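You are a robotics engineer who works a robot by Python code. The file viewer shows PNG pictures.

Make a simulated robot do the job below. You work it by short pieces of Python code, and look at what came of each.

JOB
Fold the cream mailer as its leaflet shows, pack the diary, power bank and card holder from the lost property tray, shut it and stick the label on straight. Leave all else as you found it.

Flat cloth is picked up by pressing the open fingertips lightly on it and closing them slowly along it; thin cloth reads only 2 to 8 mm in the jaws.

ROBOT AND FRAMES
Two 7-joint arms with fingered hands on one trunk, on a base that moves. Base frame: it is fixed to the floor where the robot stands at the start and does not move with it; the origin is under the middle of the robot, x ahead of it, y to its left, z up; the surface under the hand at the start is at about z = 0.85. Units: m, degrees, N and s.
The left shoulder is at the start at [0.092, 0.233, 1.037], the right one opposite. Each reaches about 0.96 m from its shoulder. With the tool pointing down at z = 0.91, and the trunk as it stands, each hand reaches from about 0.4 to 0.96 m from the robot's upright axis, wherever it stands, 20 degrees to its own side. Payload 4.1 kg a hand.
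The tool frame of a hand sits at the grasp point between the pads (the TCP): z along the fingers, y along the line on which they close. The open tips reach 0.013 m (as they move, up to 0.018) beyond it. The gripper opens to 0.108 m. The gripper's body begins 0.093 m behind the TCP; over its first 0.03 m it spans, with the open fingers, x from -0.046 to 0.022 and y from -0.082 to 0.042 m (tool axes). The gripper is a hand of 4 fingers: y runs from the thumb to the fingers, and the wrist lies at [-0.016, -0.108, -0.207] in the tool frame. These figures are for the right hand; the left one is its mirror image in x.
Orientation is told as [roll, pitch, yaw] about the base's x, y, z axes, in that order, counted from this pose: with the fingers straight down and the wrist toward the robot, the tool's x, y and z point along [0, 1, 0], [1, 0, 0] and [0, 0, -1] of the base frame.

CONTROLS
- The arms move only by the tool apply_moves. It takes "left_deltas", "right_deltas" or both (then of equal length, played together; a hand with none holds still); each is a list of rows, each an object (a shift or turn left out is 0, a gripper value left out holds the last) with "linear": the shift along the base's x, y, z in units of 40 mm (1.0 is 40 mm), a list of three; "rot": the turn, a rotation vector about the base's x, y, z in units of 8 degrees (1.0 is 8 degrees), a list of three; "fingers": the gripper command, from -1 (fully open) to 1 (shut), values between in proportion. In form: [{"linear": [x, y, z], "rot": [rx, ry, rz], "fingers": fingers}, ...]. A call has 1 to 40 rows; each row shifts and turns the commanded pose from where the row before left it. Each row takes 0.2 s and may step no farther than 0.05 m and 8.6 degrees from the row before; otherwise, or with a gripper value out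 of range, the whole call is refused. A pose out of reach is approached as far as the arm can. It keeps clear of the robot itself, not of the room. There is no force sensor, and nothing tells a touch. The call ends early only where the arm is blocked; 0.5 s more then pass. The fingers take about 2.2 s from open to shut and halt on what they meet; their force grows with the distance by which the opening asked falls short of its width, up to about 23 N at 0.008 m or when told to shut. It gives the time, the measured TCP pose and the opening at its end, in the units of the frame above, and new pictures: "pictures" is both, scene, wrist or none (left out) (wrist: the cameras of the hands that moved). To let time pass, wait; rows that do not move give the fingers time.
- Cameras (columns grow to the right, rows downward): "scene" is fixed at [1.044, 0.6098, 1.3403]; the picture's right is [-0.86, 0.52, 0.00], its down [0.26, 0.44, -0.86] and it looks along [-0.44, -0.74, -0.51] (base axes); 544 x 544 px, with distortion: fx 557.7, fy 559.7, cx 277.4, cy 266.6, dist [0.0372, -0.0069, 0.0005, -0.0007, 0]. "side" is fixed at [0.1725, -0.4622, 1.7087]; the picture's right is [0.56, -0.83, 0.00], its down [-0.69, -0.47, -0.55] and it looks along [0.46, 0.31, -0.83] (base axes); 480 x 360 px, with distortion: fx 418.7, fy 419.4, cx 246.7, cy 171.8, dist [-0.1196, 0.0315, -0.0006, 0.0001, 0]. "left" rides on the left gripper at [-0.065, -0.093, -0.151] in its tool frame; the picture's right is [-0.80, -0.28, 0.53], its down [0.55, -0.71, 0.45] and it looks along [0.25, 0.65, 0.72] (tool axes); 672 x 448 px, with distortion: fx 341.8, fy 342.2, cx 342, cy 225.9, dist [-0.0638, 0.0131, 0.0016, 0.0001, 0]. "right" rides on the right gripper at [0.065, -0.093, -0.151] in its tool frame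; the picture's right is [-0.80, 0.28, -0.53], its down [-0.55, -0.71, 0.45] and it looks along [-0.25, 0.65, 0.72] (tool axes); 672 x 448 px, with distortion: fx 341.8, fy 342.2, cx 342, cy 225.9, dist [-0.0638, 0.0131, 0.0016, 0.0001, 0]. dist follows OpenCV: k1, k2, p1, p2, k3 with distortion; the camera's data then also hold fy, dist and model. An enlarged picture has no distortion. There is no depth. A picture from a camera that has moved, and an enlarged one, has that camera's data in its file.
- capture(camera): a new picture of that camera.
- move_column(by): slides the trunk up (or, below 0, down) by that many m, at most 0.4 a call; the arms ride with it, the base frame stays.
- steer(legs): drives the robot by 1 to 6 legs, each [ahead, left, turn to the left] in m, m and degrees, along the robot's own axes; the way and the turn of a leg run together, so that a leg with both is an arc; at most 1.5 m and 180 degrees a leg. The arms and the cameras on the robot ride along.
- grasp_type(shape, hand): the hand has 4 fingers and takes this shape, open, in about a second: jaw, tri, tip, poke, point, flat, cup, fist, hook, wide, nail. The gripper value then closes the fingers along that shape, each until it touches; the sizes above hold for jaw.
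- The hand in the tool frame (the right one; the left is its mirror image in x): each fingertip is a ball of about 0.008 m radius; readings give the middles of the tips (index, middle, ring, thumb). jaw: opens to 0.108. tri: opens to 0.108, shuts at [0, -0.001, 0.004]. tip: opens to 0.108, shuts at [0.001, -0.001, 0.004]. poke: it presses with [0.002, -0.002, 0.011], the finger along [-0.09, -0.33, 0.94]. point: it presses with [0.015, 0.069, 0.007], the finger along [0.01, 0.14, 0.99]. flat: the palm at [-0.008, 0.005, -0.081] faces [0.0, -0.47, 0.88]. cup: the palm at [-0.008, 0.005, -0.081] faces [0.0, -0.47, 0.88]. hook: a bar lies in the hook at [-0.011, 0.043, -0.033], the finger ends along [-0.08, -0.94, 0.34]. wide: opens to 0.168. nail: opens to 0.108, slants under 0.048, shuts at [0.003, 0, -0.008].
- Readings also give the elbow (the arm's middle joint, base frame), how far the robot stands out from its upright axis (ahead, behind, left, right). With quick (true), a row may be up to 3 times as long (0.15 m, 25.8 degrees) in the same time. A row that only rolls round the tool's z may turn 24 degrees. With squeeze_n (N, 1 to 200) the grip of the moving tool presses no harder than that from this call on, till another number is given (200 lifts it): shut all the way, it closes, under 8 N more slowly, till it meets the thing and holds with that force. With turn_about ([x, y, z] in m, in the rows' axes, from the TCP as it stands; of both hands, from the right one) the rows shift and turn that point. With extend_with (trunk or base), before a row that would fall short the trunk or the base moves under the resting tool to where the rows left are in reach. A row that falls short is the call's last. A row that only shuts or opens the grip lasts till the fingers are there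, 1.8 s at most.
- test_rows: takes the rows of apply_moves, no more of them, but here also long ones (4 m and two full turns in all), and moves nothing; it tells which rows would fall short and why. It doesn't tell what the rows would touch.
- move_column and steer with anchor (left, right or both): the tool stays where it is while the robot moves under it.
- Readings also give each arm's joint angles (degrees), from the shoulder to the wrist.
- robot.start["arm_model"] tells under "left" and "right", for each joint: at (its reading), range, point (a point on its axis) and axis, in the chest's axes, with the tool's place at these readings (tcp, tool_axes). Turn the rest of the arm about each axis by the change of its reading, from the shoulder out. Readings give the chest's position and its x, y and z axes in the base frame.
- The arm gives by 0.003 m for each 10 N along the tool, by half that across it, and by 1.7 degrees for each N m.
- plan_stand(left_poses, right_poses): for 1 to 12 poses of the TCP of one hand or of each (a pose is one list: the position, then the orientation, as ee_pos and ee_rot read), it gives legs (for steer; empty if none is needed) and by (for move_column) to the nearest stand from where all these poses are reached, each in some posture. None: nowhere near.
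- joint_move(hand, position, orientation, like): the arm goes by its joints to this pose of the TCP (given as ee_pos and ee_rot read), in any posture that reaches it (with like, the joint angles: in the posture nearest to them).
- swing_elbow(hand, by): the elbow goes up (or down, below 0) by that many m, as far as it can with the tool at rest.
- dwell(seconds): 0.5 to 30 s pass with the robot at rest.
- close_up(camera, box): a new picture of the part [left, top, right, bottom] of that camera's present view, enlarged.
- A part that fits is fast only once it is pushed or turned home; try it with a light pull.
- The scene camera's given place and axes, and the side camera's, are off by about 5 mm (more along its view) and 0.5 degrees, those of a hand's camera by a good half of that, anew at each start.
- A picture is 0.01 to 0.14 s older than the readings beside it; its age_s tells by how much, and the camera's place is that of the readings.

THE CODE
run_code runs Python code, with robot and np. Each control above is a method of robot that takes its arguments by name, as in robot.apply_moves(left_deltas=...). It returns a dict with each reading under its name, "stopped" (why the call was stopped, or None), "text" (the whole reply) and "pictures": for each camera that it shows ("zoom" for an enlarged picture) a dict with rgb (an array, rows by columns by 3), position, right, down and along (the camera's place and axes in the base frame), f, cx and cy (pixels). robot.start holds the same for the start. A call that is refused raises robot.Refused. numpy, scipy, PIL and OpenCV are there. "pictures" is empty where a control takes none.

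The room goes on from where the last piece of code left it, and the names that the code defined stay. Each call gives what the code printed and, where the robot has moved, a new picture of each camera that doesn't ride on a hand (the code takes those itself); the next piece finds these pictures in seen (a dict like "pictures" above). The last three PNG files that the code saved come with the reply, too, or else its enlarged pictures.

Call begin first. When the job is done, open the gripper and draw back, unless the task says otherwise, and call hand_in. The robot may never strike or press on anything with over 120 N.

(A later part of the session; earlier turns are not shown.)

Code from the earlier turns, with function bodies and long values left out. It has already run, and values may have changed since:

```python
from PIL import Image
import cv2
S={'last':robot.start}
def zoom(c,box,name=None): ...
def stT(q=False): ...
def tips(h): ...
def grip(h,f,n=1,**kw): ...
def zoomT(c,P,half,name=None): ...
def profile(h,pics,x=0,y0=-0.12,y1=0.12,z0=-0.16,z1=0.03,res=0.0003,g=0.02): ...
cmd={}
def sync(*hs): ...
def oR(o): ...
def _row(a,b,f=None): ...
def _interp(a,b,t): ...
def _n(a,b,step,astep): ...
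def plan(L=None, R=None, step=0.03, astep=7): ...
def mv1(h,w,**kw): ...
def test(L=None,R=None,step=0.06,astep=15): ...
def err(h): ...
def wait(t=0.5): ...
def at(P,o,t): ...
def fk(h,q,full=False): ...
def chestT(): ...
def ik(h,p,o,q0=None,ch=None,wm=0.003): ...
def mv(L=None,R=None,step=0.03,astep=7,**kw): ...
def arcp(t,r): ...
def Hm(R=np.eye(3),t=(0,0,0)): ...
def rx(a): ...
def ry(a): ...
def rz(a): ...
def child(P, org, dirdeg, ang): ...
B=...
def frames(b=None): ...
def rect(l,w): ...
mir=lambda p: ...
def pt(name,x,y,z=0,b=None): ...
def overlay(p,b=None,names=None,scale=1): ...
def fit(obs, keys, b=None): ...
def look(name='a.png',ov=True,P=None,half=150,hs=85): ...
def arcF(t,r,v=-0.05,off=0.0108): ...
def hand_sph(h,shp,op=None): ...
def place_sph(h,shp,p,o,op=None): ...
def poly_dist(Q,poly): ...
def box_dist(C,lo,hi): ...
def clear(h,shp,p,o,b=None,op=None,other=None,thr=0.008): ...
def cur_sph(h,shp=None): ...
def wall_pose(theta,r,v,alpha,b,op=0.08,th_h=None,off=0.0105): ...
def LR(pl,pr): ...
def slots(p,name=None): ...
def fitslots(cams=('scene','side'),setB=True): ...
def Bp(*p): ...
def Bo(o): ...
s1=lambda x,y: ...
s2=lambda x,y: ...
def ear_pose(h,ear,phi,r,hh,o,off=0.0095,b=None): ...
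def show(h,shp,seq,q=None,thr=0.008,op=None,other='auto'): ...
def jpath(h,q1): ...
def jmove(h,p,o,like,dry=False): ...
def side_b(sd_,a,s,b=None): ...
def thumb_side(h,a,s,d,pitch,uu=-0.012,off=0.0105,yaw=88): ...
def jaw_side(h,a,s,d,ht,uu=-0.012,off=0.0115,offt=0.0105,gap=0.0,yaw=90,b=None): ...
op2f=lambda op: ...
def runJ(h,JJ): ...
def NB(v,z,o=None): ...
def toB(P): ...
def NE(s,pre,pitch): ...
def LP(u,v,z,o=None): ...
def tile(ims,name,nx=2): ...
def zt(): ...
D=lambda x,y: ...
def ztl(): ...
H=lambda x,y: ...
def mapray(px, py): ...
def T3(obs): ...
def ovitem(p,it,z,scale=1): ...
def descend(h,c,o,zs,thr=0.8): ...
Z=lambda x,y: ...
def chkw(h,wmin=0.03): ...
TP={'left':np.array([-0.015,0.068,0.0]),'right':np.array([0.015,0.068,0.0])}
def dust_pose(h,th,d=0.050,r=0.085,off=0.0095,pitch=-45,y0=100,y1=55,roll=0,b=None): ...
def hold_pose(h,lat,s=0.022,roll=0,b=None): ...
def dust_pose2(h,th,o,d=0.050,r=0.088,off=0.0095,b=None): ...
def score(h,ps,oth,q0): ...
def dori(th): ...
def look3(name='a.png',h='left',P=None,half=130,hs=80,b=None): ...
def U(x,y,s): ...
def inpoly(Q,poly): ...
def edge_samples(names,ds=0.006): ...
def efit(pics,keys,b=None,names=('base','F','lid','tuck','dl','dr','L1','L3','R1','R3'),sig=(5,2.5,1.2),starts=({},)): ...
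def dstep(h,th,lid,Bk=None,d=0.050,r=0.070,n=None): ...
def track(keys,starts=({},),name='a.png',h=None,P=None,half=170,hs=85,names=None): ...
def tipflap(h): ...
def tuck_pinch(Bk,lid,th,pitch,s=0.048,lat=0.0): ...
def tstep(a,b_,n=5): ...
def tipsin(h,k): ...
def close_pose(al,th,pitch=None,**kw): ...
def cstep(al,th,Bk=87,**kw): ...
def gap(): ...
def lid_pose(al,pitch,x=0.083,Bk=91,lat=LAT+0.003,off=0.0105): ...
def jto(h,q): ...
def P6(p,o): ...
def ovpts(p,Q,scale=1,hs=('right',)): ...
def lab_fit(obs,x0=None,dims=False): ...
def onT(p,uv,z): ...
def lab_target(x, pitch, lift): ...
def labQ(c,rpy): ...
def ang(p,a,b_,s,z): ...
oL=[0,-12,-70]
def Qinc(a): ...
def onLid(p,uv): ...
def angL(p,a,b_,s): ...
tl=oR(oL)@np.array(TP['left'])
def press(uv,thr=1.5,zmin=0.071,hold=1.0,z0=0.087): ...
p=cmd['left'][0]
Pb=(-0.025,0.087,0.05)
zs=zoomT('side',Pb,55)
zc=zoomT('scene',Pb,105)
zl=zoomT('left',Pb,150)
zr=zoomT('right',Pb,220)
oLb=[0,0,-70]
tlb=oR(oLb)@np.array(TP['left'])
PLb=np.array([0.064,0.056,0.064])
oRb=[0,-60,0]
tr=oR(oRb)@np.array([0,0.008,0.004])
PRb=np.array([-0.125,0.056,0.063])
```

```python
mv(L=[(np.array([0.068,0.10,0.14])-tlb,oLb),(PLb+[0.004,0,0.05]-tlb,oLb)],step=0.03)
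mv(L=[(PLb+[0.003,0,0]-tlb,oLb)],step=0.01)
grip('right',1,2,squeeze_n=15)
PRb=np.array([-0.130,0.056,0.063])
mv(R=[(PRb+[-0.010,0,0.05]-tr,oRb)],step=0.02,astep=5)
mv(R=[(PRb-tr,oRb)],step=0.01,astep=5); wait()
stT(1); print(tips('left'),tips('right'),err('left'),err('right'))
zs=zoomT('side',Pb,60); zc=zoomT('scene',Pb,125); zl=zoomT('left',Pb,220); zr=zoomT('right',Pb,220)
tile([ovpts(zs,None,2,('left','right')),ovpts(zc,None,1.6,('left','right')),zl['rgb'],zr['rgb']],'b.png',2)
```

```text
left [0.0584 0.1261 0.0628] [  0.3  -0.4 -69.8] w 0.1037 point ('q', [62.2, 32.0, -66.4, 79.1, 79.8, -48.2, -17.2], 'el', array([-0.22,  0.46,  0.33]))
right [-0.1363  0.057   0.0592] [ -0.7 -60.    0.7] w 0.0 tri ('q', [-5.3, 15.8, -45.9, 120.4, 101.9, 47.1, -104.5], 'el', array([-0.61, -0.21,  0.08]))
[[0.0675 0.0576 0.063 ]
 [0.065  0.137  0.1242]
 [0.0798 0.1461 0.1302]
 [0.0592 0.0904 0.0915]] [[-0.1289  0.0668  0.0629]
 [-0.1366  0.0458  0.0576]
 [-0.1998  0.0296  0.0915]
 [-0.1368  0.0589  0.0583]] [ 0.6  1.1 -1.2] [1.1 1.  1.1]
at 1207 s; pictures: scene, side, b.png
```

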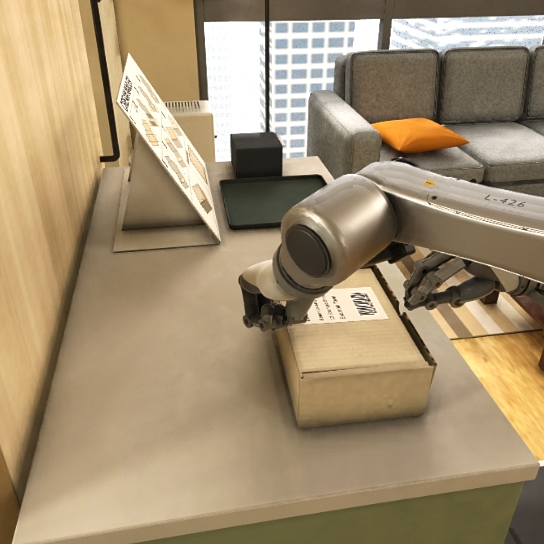

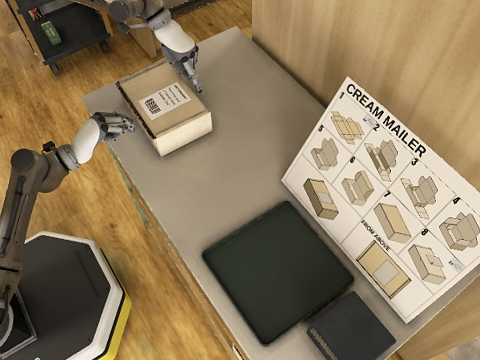

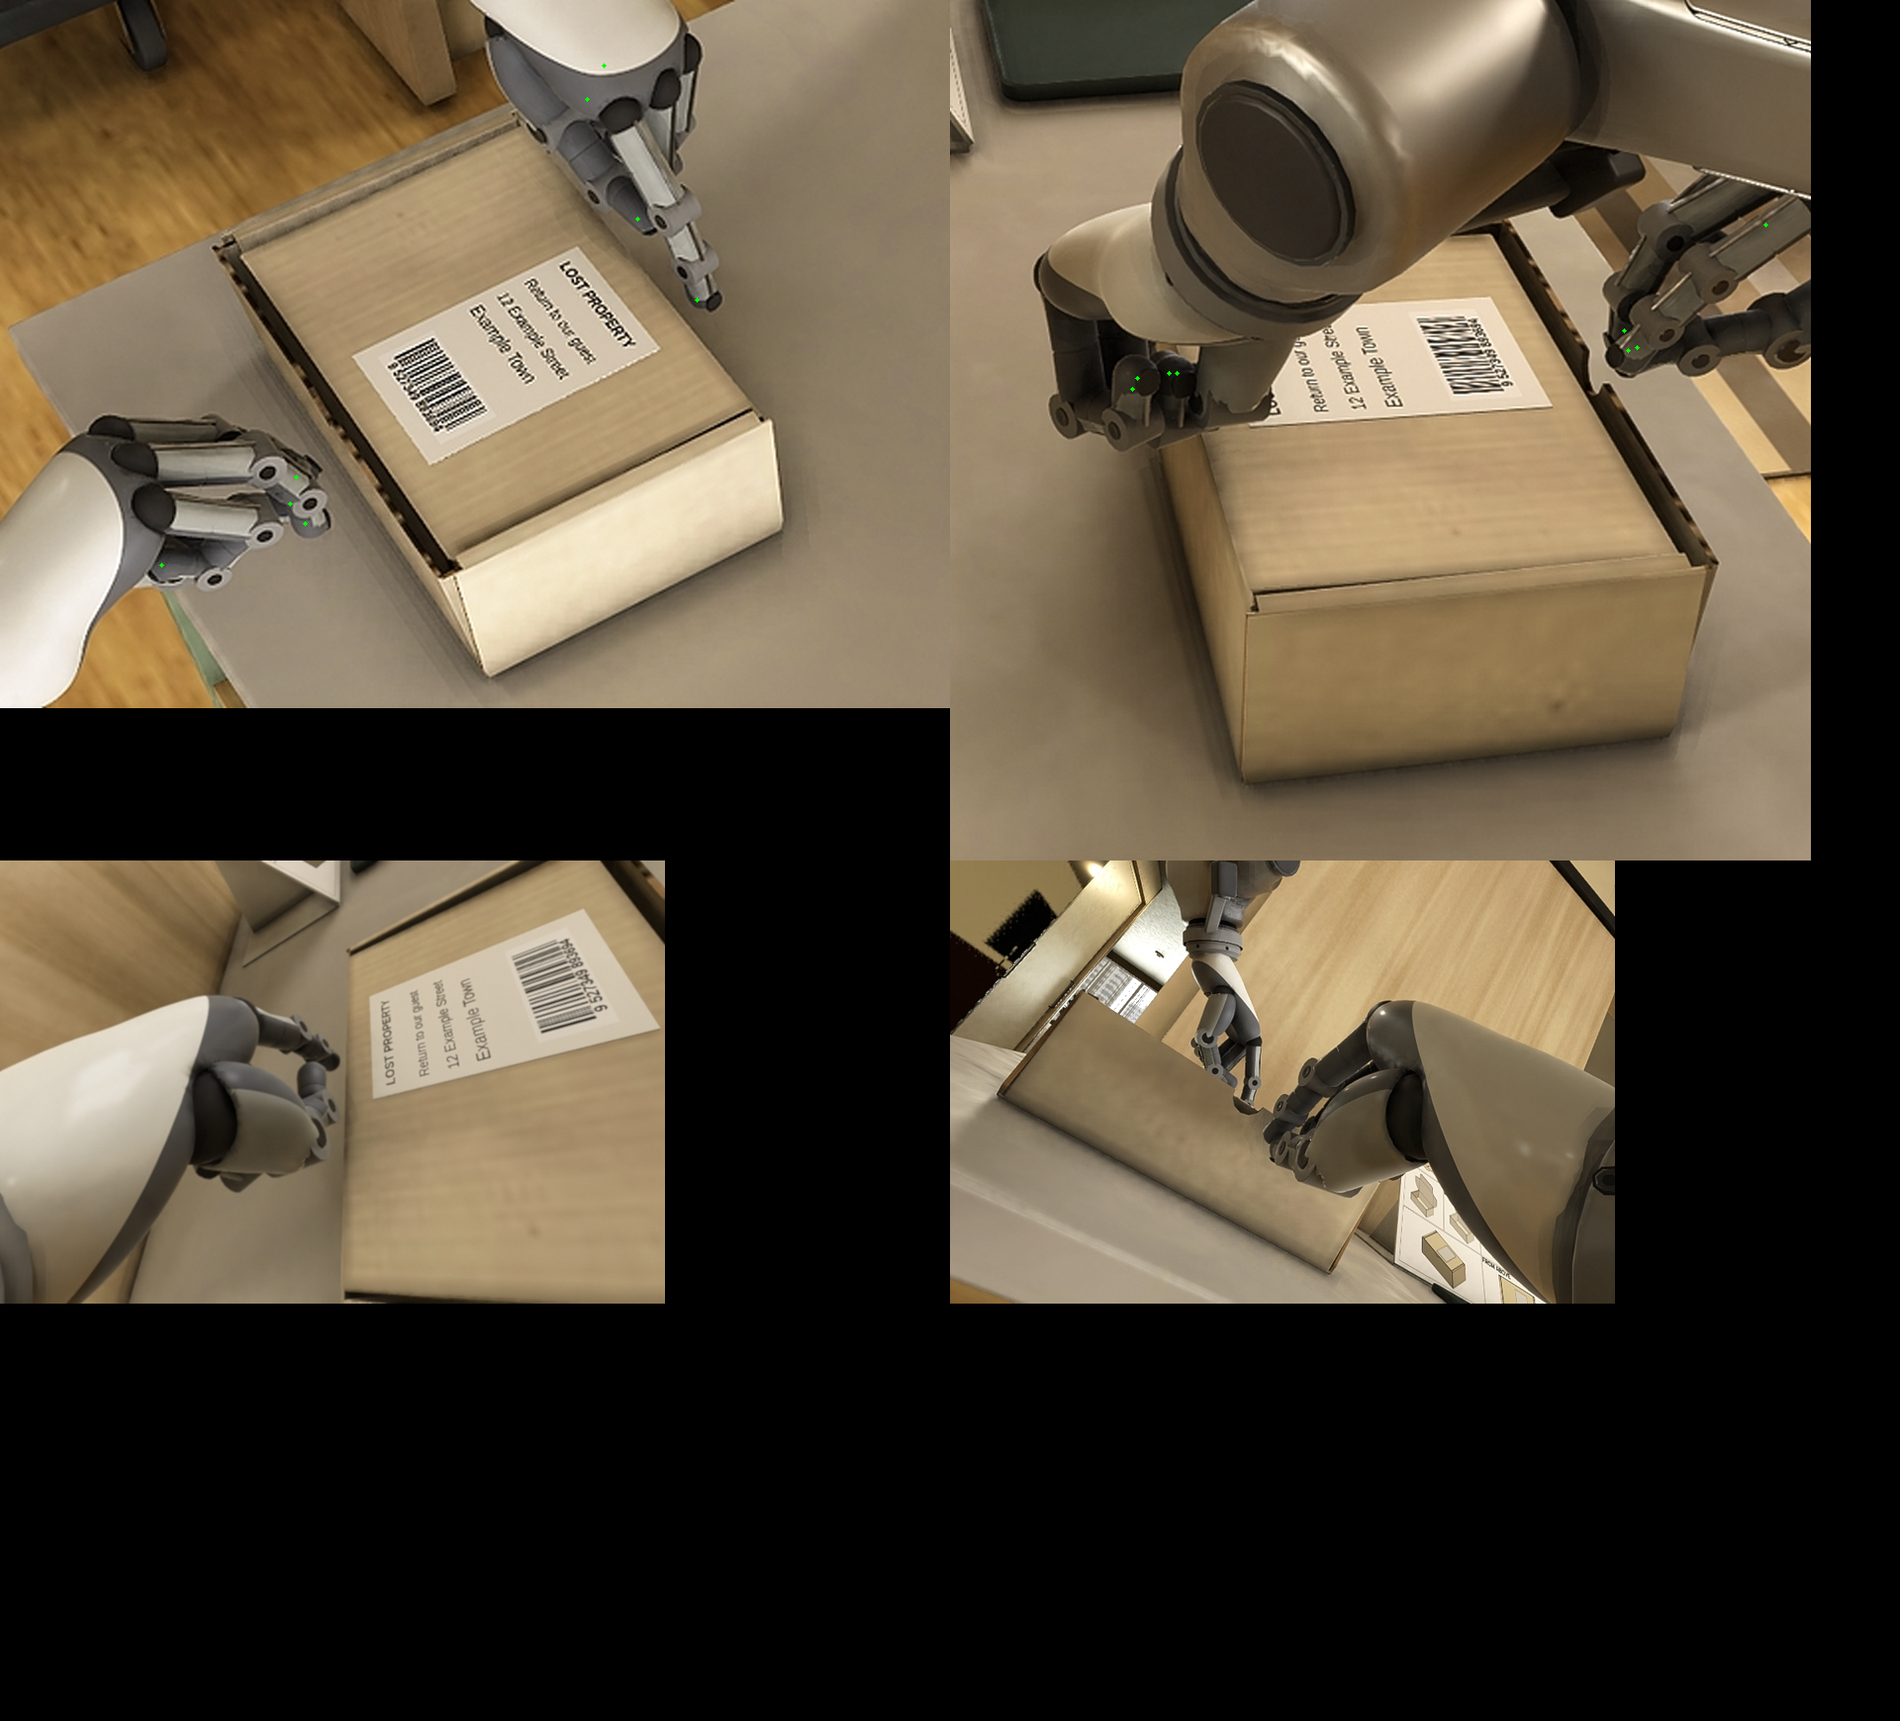

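```python
mv(L=[(np.array([0.0585,0.056,0.064])-tlb,oLb)],R=[(np.array([-0.121,0.048,0.063])-tr,oRb)],step=0.004); wait()
print(tips('left')[0],tips('right')[0],err('left'),err('right'))
def look2():
    zs=zoomT('side',Pb,55); zc=zoomT('scene',Pb,110)
    tile([ovpts(zs,None,2,('left','right')),ovpts(zc,None,1.6,('left','right'))],'b.png',2)
for u in (-0.117,-0.113,-0.110):
    mv(R=[(np.array([u,0.048,0.063])-tr,oRb)],step=0.002); wait()
    print(u,tips('left')[0],tips('right')[0],err('left'),err('right'))
look2()
```

```text
[0.0603 0.0596 0.0644] [-0.1206  0.059   0.0633] [1.9 3.  0.2] [0.4 1.1 1.5]
-0.117 [0.0603 0.0596 0.0644] [-0.1171  0.059   0.0621] [1.9 3.  0.2] [-0.1  1.1  0.3]
-0.113 [0.0603 0.0596 0.0644] [-0.1127  0.0581  0.0627] [1.9 3.  0.2] [0.3 0.2 0.9]
-0.11 [0.0604 0.0601 0.0642] [-0.1097  0.058   0.0633] [2.  3.1 0.3] [0.3 0.2 1.5]
at 1214 s; pictures: scene, side, b.png
```

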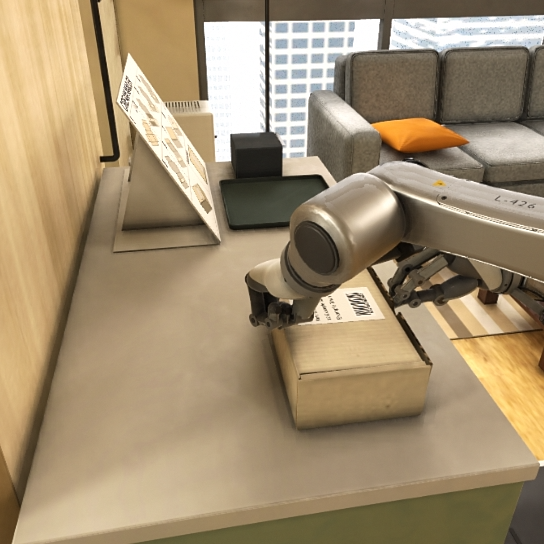

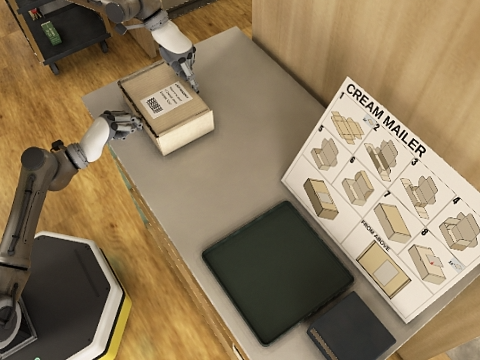

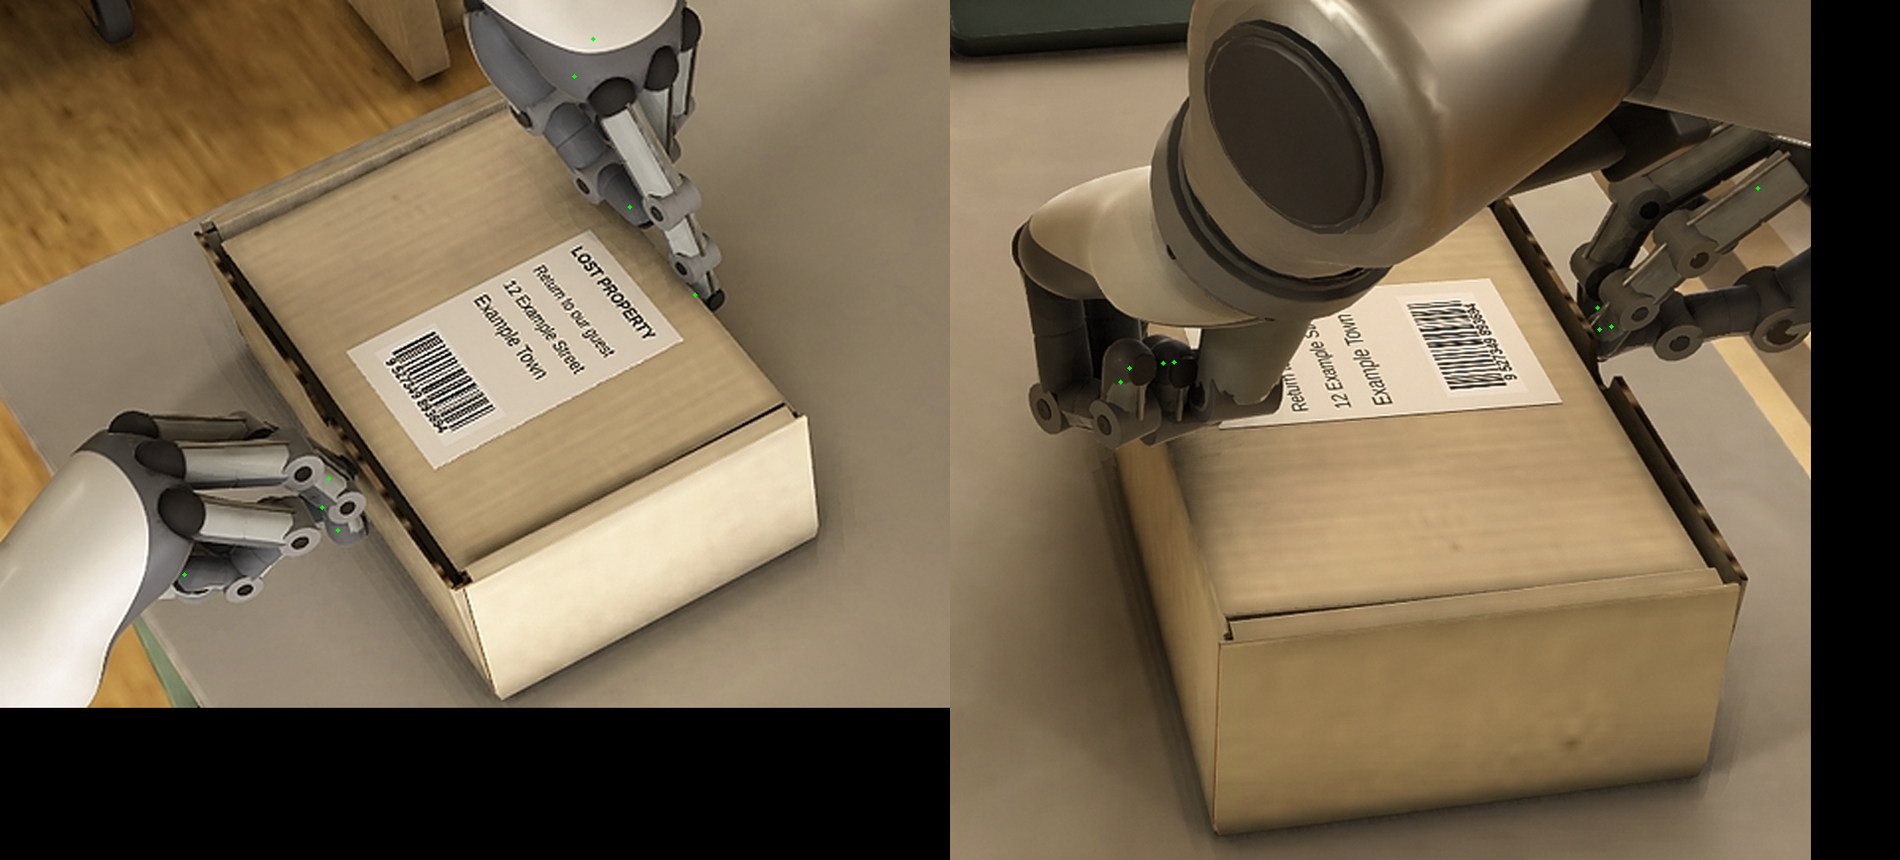

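```python
for u in (-0.107,-0.104):
    mv(R=[(np.array([u,0.048,0.063])-tr,oRb)],step=0.002); wait()
    print(u,tips('left')[0],tips('right')[0],err('left'),err('right'))
look2()
```

```text
-0.107 [0.0605 0.0587 0.0639] [-0.1069  0.0602  0.0614] [2.1 3.1 0.3] [ 0.1  2.4 -0.4]
-0.104 [0.0613 0.0579 0.0668] [-0.1053  0.0603  0.0639] [1.1 1.2 2.1] [-0.4  2.1  2. ]
at 1216 s; pictures: scene, side, b.png
```

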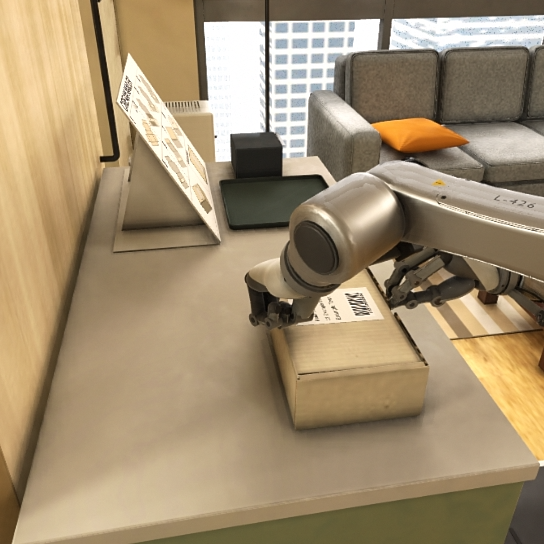

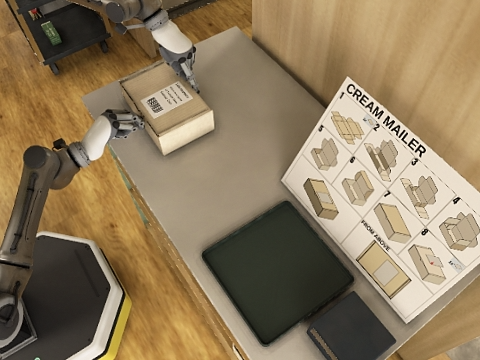

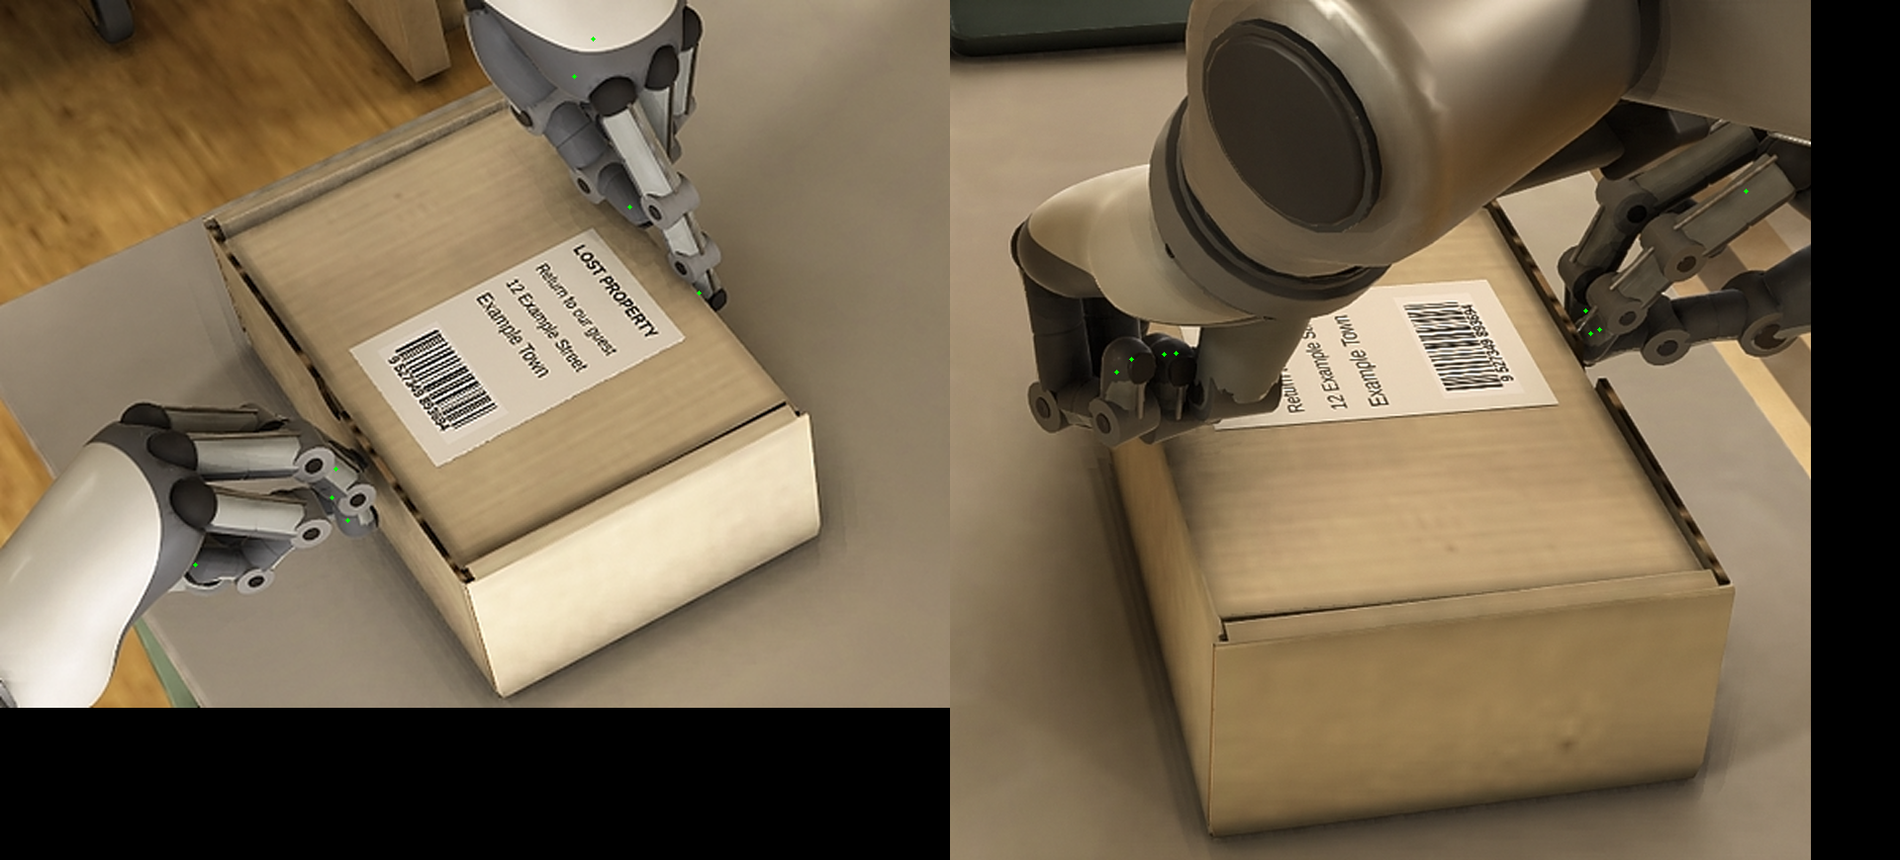

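```python
mv(R=[(np.array([-0.1025,0.048,0.063])-tr,oRb)],step=0.002); wait(4)
print(tips('left')[0],tips('right')[0],err('left'),err('right'))
mv(R=[(np.array([-0.114,0.048,0.063])-tr,oRb)],step=0.001)
mv(R=[(np.array([-0.130,0.048,0.065])-tr,oRb)],step=0.004); wait(2)
print(tips('left')[0],tips('right')[0],err('left'),err('right'))
look2()
```

```text
[0.0607 0.0585 0.0641] [-0.1045  0.061   0.063 ] [2.  1.4 0.1] [-1.   2.7  1.1]
[0.0588 0.0596 0.0626] [-0.1286  0.059   0.064 ] [ 0.8  2.6 -1.4] [ 2.   1.  -0.2]
at 1228 s; pictures: scene, side, b.png
```

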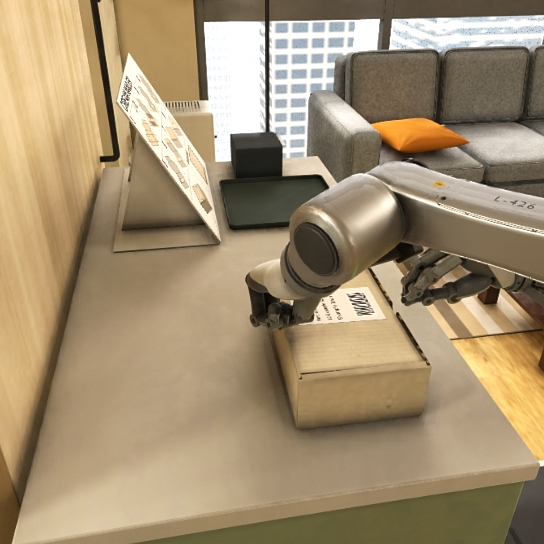

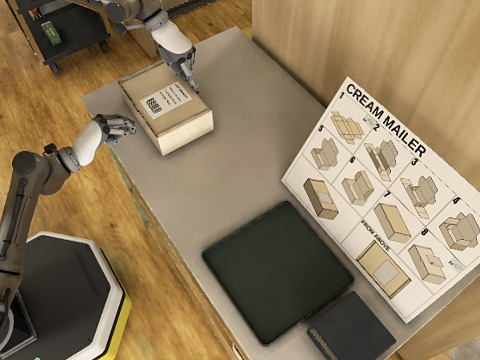

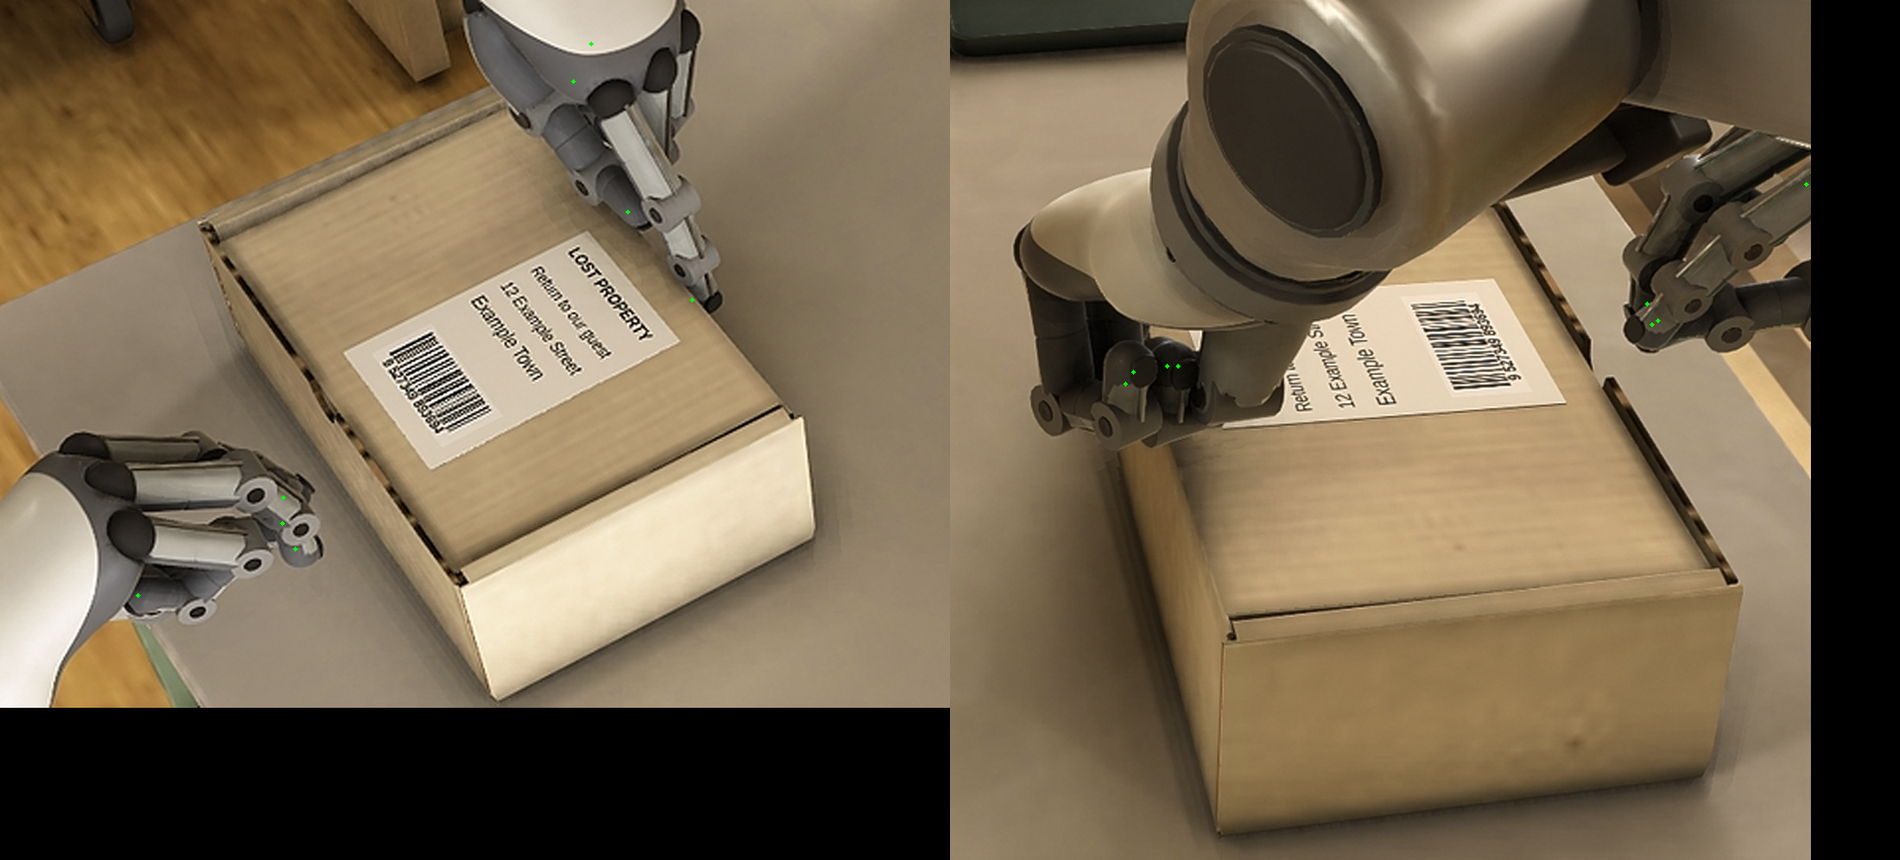

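```python
mv(R=[(np.array([-0.145,0.040,0.11])-tr,oRb),(np.array([-0.16,-0.02,0.18])-tr,oRb)],step=0.02)
mv(L=[(np.array([0.066,0.056,0.064])-tlb,oLb),(np.array([0.068,0.056,0.11])-tlb,oLb)],step=0.008)
mv(L=[(np.array([-0.021,0.0665,0.105])-tl,oL)],step=0.02)
press((-0.021,0.0665),thr=0.0,hold=0.5,zmin=0.076,z0=0.085)
box_=[115,55,225,137]
z1=zoom('side',box_)
pc=cmd['left'][0].copy()
mv(L=[(pc+[-0.006,0,0],oL)],step=0.001); wait()
print(err('left'),tips('left')[0])
z2=zoom('side',box_)
a=z1['rgb'];b=z2['rgb']
an=np.dstack([cv2.cvtColor(a,cv2.COLOR_RGB2GRAY),cv2.cvtColor(b,cv2.COLOR_RGB2GRAY),cv2.cvtColor(b,cv2.COLOR_RGB2GRAY)])
Image.fromarray(cv2.resize(an,None,fx=3,fy=3,interpolation=cv2.INTER_CUBIC)).save('a.png')
```

```text
0.0825 [1.  1.8 1.1] [-0.0202  0.0693  0.0831]
[1.1 3.  2. ] [-0.0261  0.0705  0.084 ]
at 1240 s; pictures: scene, side, a.png
```

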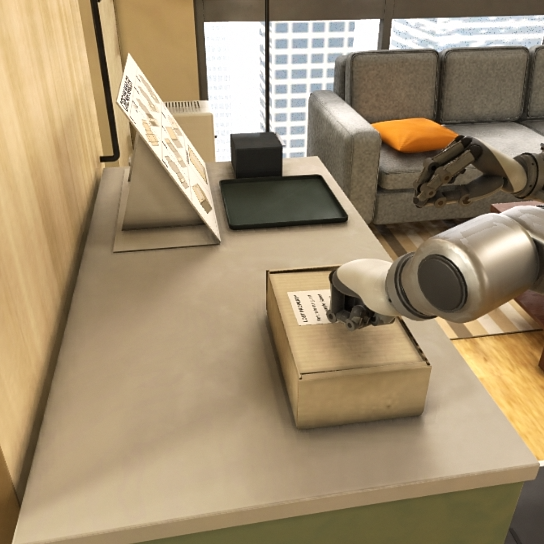

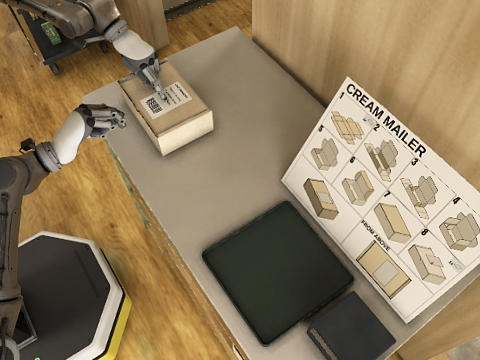

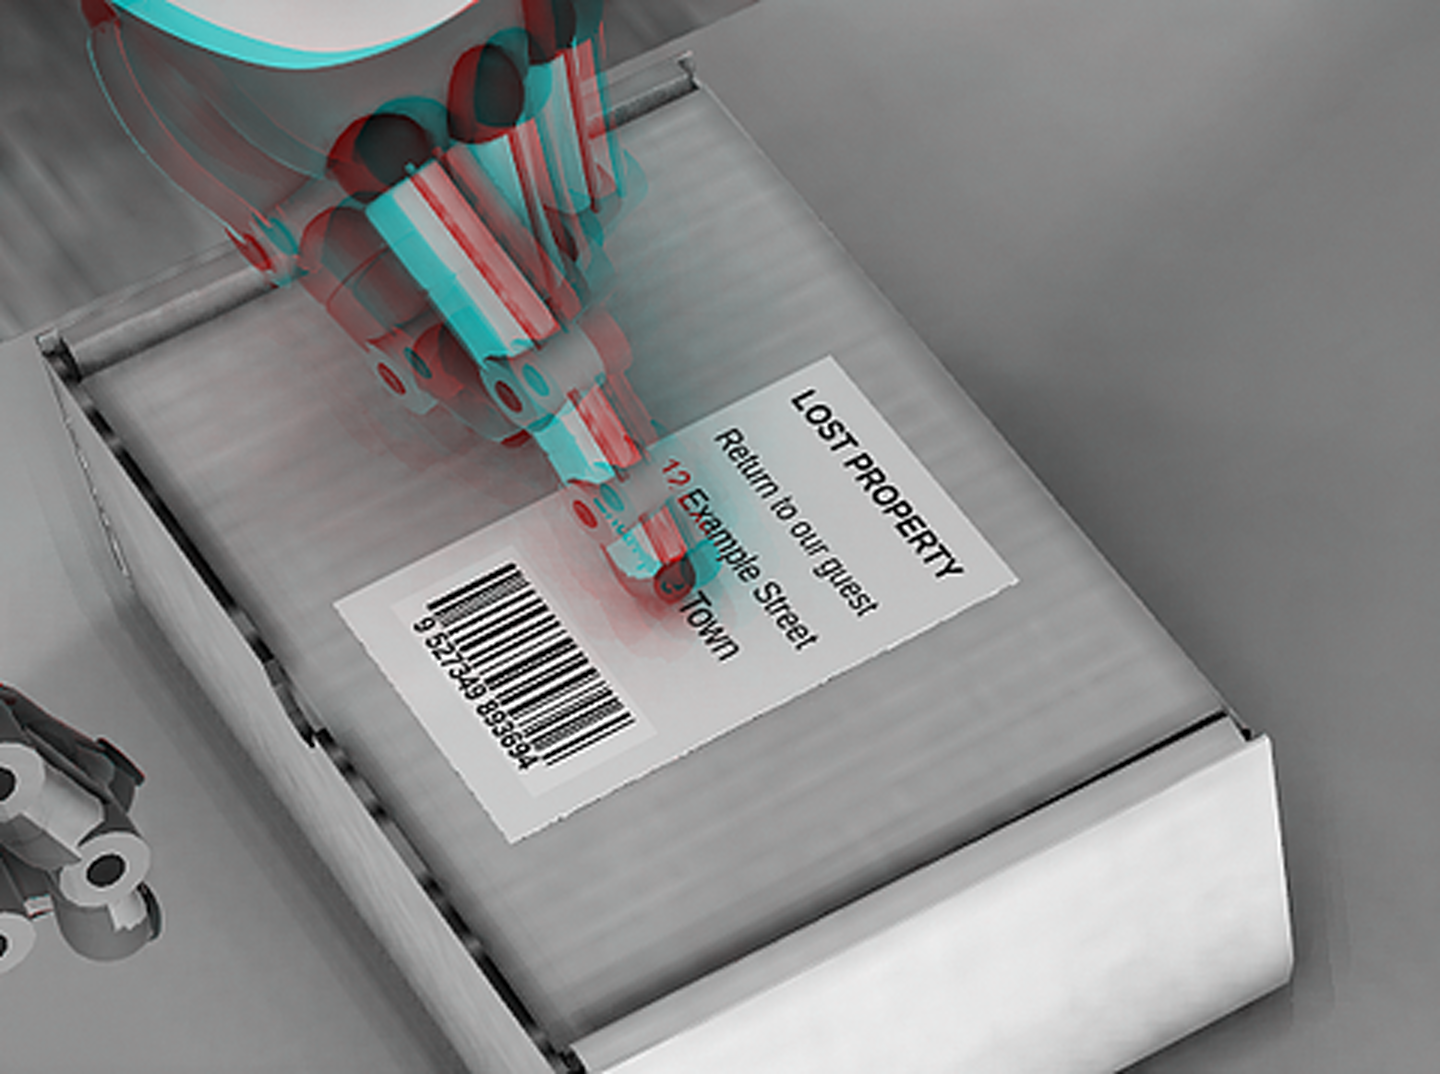

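```python
pc=np.array([-0.020,0.066,0.0800])-tl
mv(L=[(pc+[0,0,0.004],oL),(pc,oL),(pc+[0,0,-0.003],oL)],step=0.003); wait()
print(err('left'),tips('left')[0],S['last']['left_fingertips'][0])
z1=zoom('side',box_)
pc=cmd['left'][0].copy()
mv(L=[(pc+[-0.006,0,0],oL)],step=0.001); wait()
print(err('left'),tips('left')[0],S['last']['left_fingertips'][0])
z2=zoom('side',box_)
def anag(a,b,name='a.png'):
    an=np.dstack([cv2.cvtColor(a,cv2.COLOR_RGB2GRAY),cv2.cvtColor(b,cv2.COLOR_RGB2GRAY),cv2.cvtColor(b,cv2.COLOR_RGB2GRAY)])
    Image.fromarray(cv2.resize(an,None,fx=3,fy=3,interpolation=cv2.INTER_CUBIC)).save(name)
anag(z1['rgb'],z2['rgb'])
```

```text
[0.8 2.4 2.3] [-0.0197  0.0685  0.0796] [-0.0153, 0.0678, 0.0005]
[0.2 3.1 1.7] [-0.0265  0.0689  0.0793] [-0.0159, 0.068, 0.0001]
at 1245 s; pictures: scene, side, a.png
```

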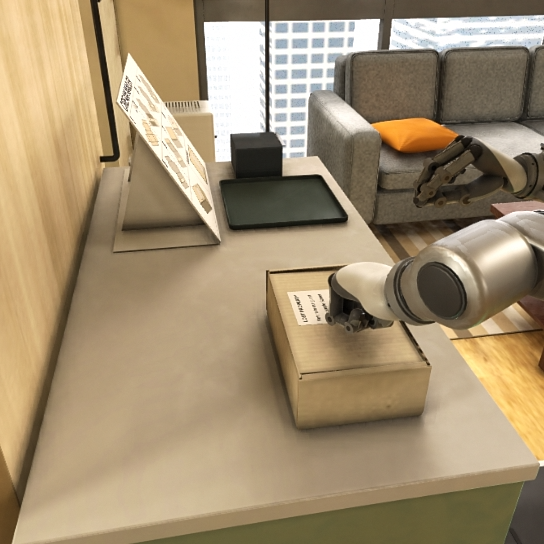

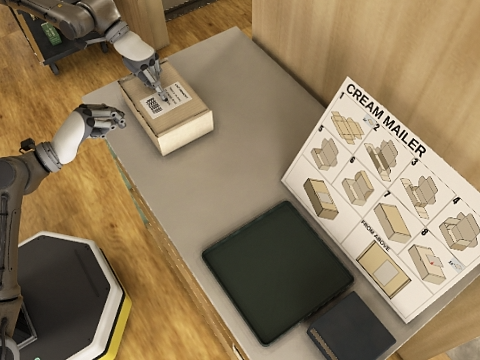

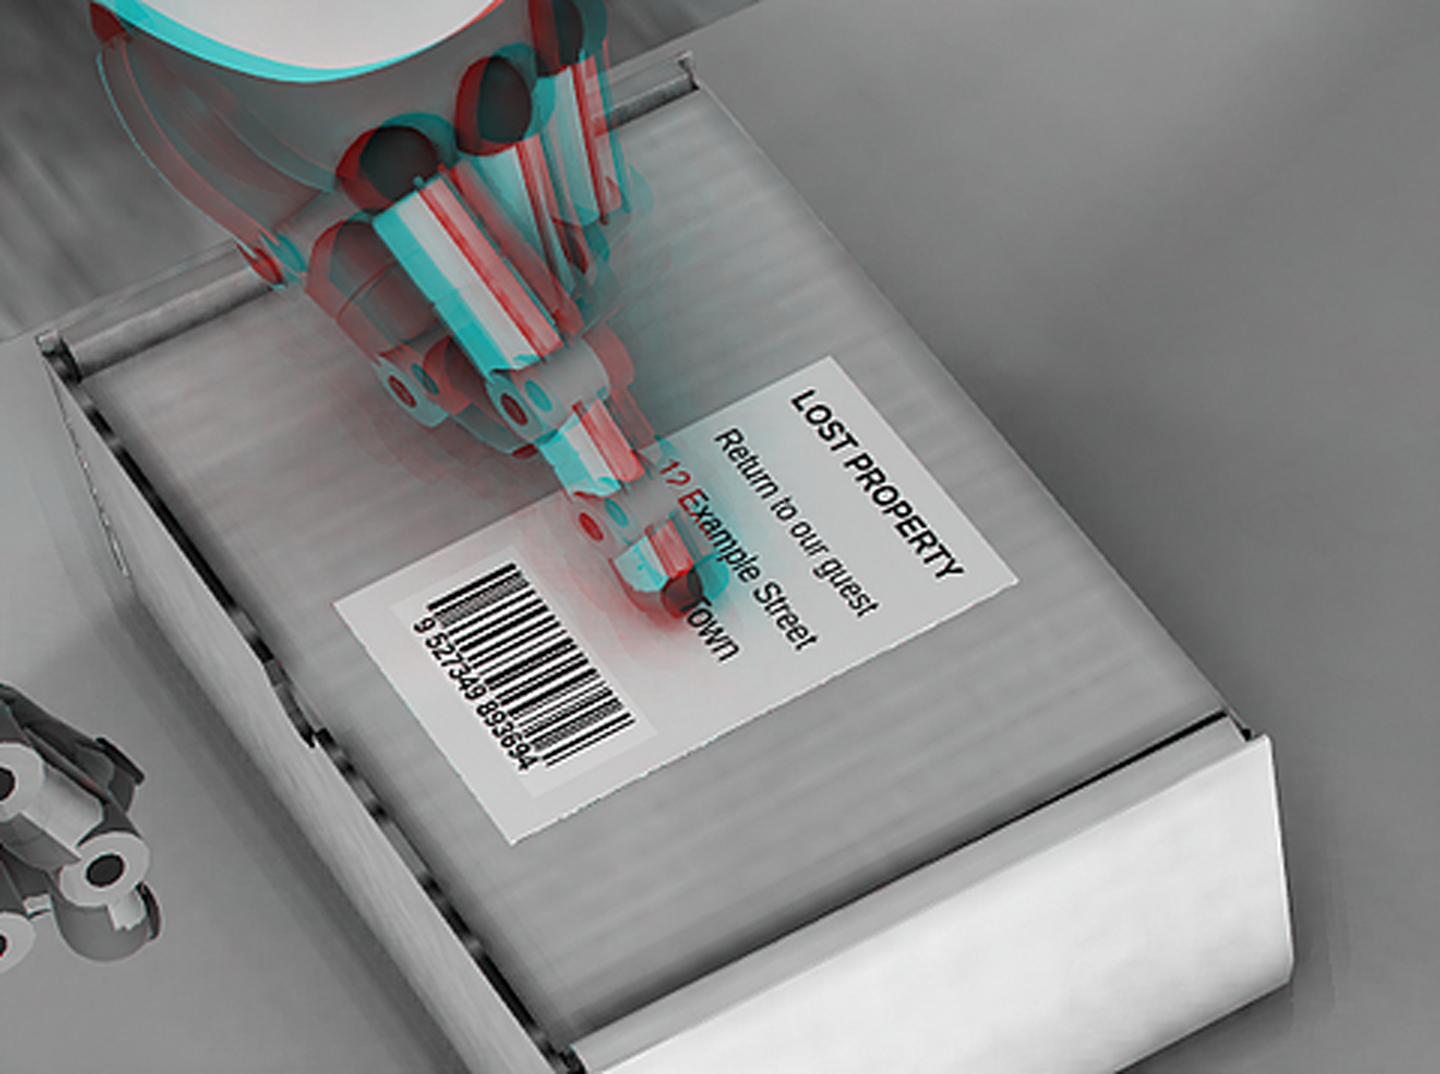

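```python
print(TP['left'])
pc=cmd['left'][0].copy()
mv(L=[(pc+[0,0,-0.003],oL)],step=0.003); wait()
print(err('left'),tips('left')[0],S['last']['left_fingertips'][0])
z1=zoom('side',box_)
pc=cmd['left'][0].copy()
mv(L=[(pc+[-0.006,0,0],oL)],step=0.001); wait()
print(err('left'),tips('left')[0],S['last']['left_fingertips'][0])
z2=zoom('side',box_)
anag(z1['rgb'],z2['rgb'])
```

```text
[-0.015  0.068  0.   ]
[0.  2.9 3.7] [-0.0254  0.0688  0.0792] [-0.0146, 0.0686, -0.0001]
[3.1 2.6 3.5] [-0.0282  0.0688  0.079 ] [-0.0147, 0.0683, -0.0003]
at 1248 s; pictures: scene, side, a.png
```

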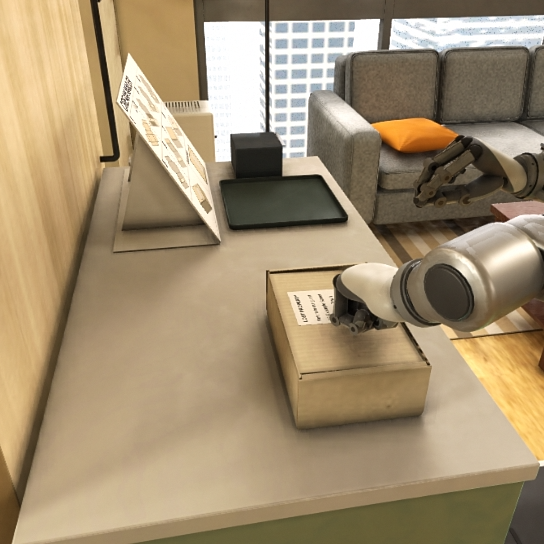

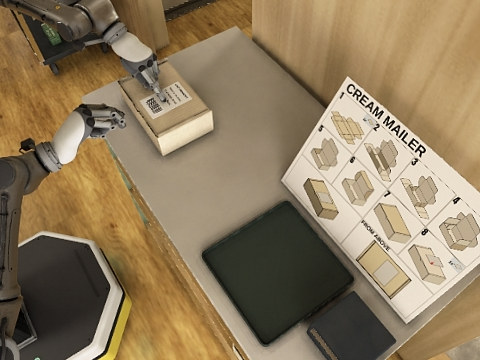

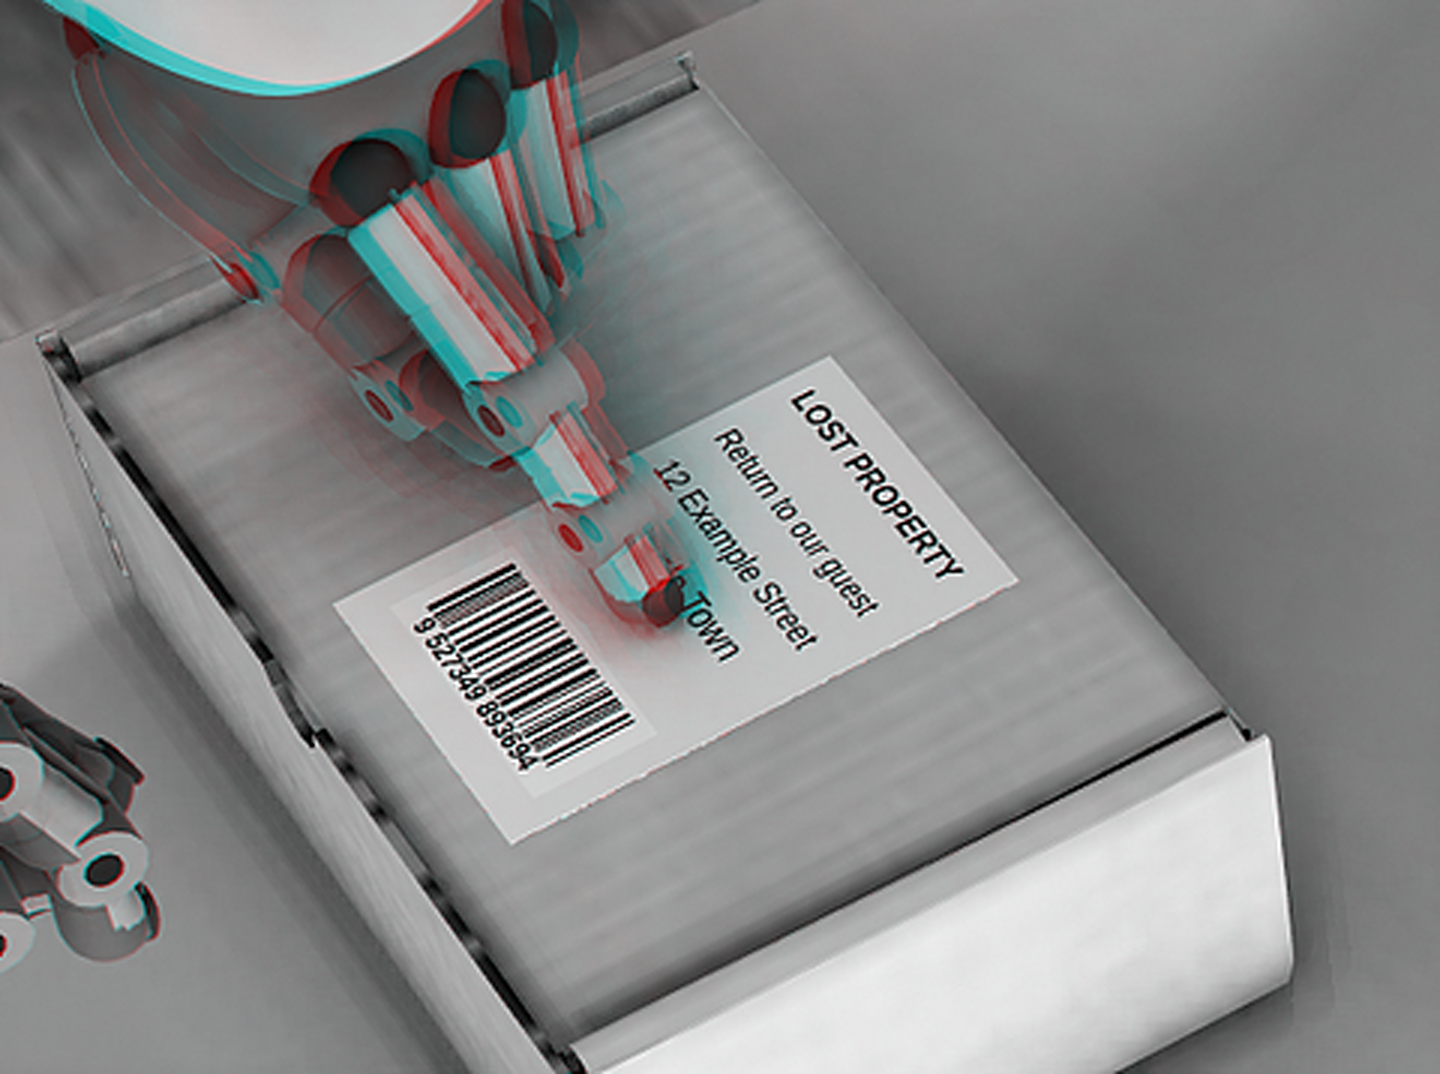

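```python
pc=cmd['left'][0].copy()
mv(L=[(pc+[0.002,0,0],oL),(pc+[0.003,0,0.012],oL)],step=0.003)
pc=np.array([-0.0225,0.0655,0.080])-tl
mv(L=[(pc+[0,0,0.006],oL)],step=0.005)
z1=zoom('side',box_)
for dz in (0,-0.004,-0.007,-0.010,-0.013):
    mv(L=[(pc+[0,0,dz],oL)],step=0.003); wait()
    e=err('left'); t=tips('left')[0]; print(dz,e,t,S['last']['left_fingertips'][0],S['last']['left_ee_rot'])
    if t[2]<0.0755 or e[2]>6.5: break
wait(2)
z2=zoom('side',box_)
anag(z1['rgb'],z2['rgb'])
```

```text
0 [1.9 2.6 1.3] [-0.0206  0.0681  0.0816] [-0.015, 0.068, -0.0001] [0.2, -12.2, -90.7]
-0.004 [1.9 2.3 2.4] [-0.02    0.0687  0.0789] [-0.0141, 0.0675, 0.0003] [0.1, -12.8, -90.7]
-0.007 [1.2 0.9 5.1] [-0.0207  0.0657  0.0811] [-0.0148, 0.0695, -0.0013] [0.1, -13.2, -90.6]
-0.01 [2.6 2.4 5.7] [-0.0199  0.0679  0.0774] [-0.0151, 0.0684, 0.0007] [0.0, -13.9, -90.6]
-0.013 [1.1 1.3 7.5] [-0.0207  0.0668  0.0787] [-0.0145, 0.0692, -0.0012] [0.0, -14.3, -90.6]
at 1259 s; pictures: scene, side, a.png
```

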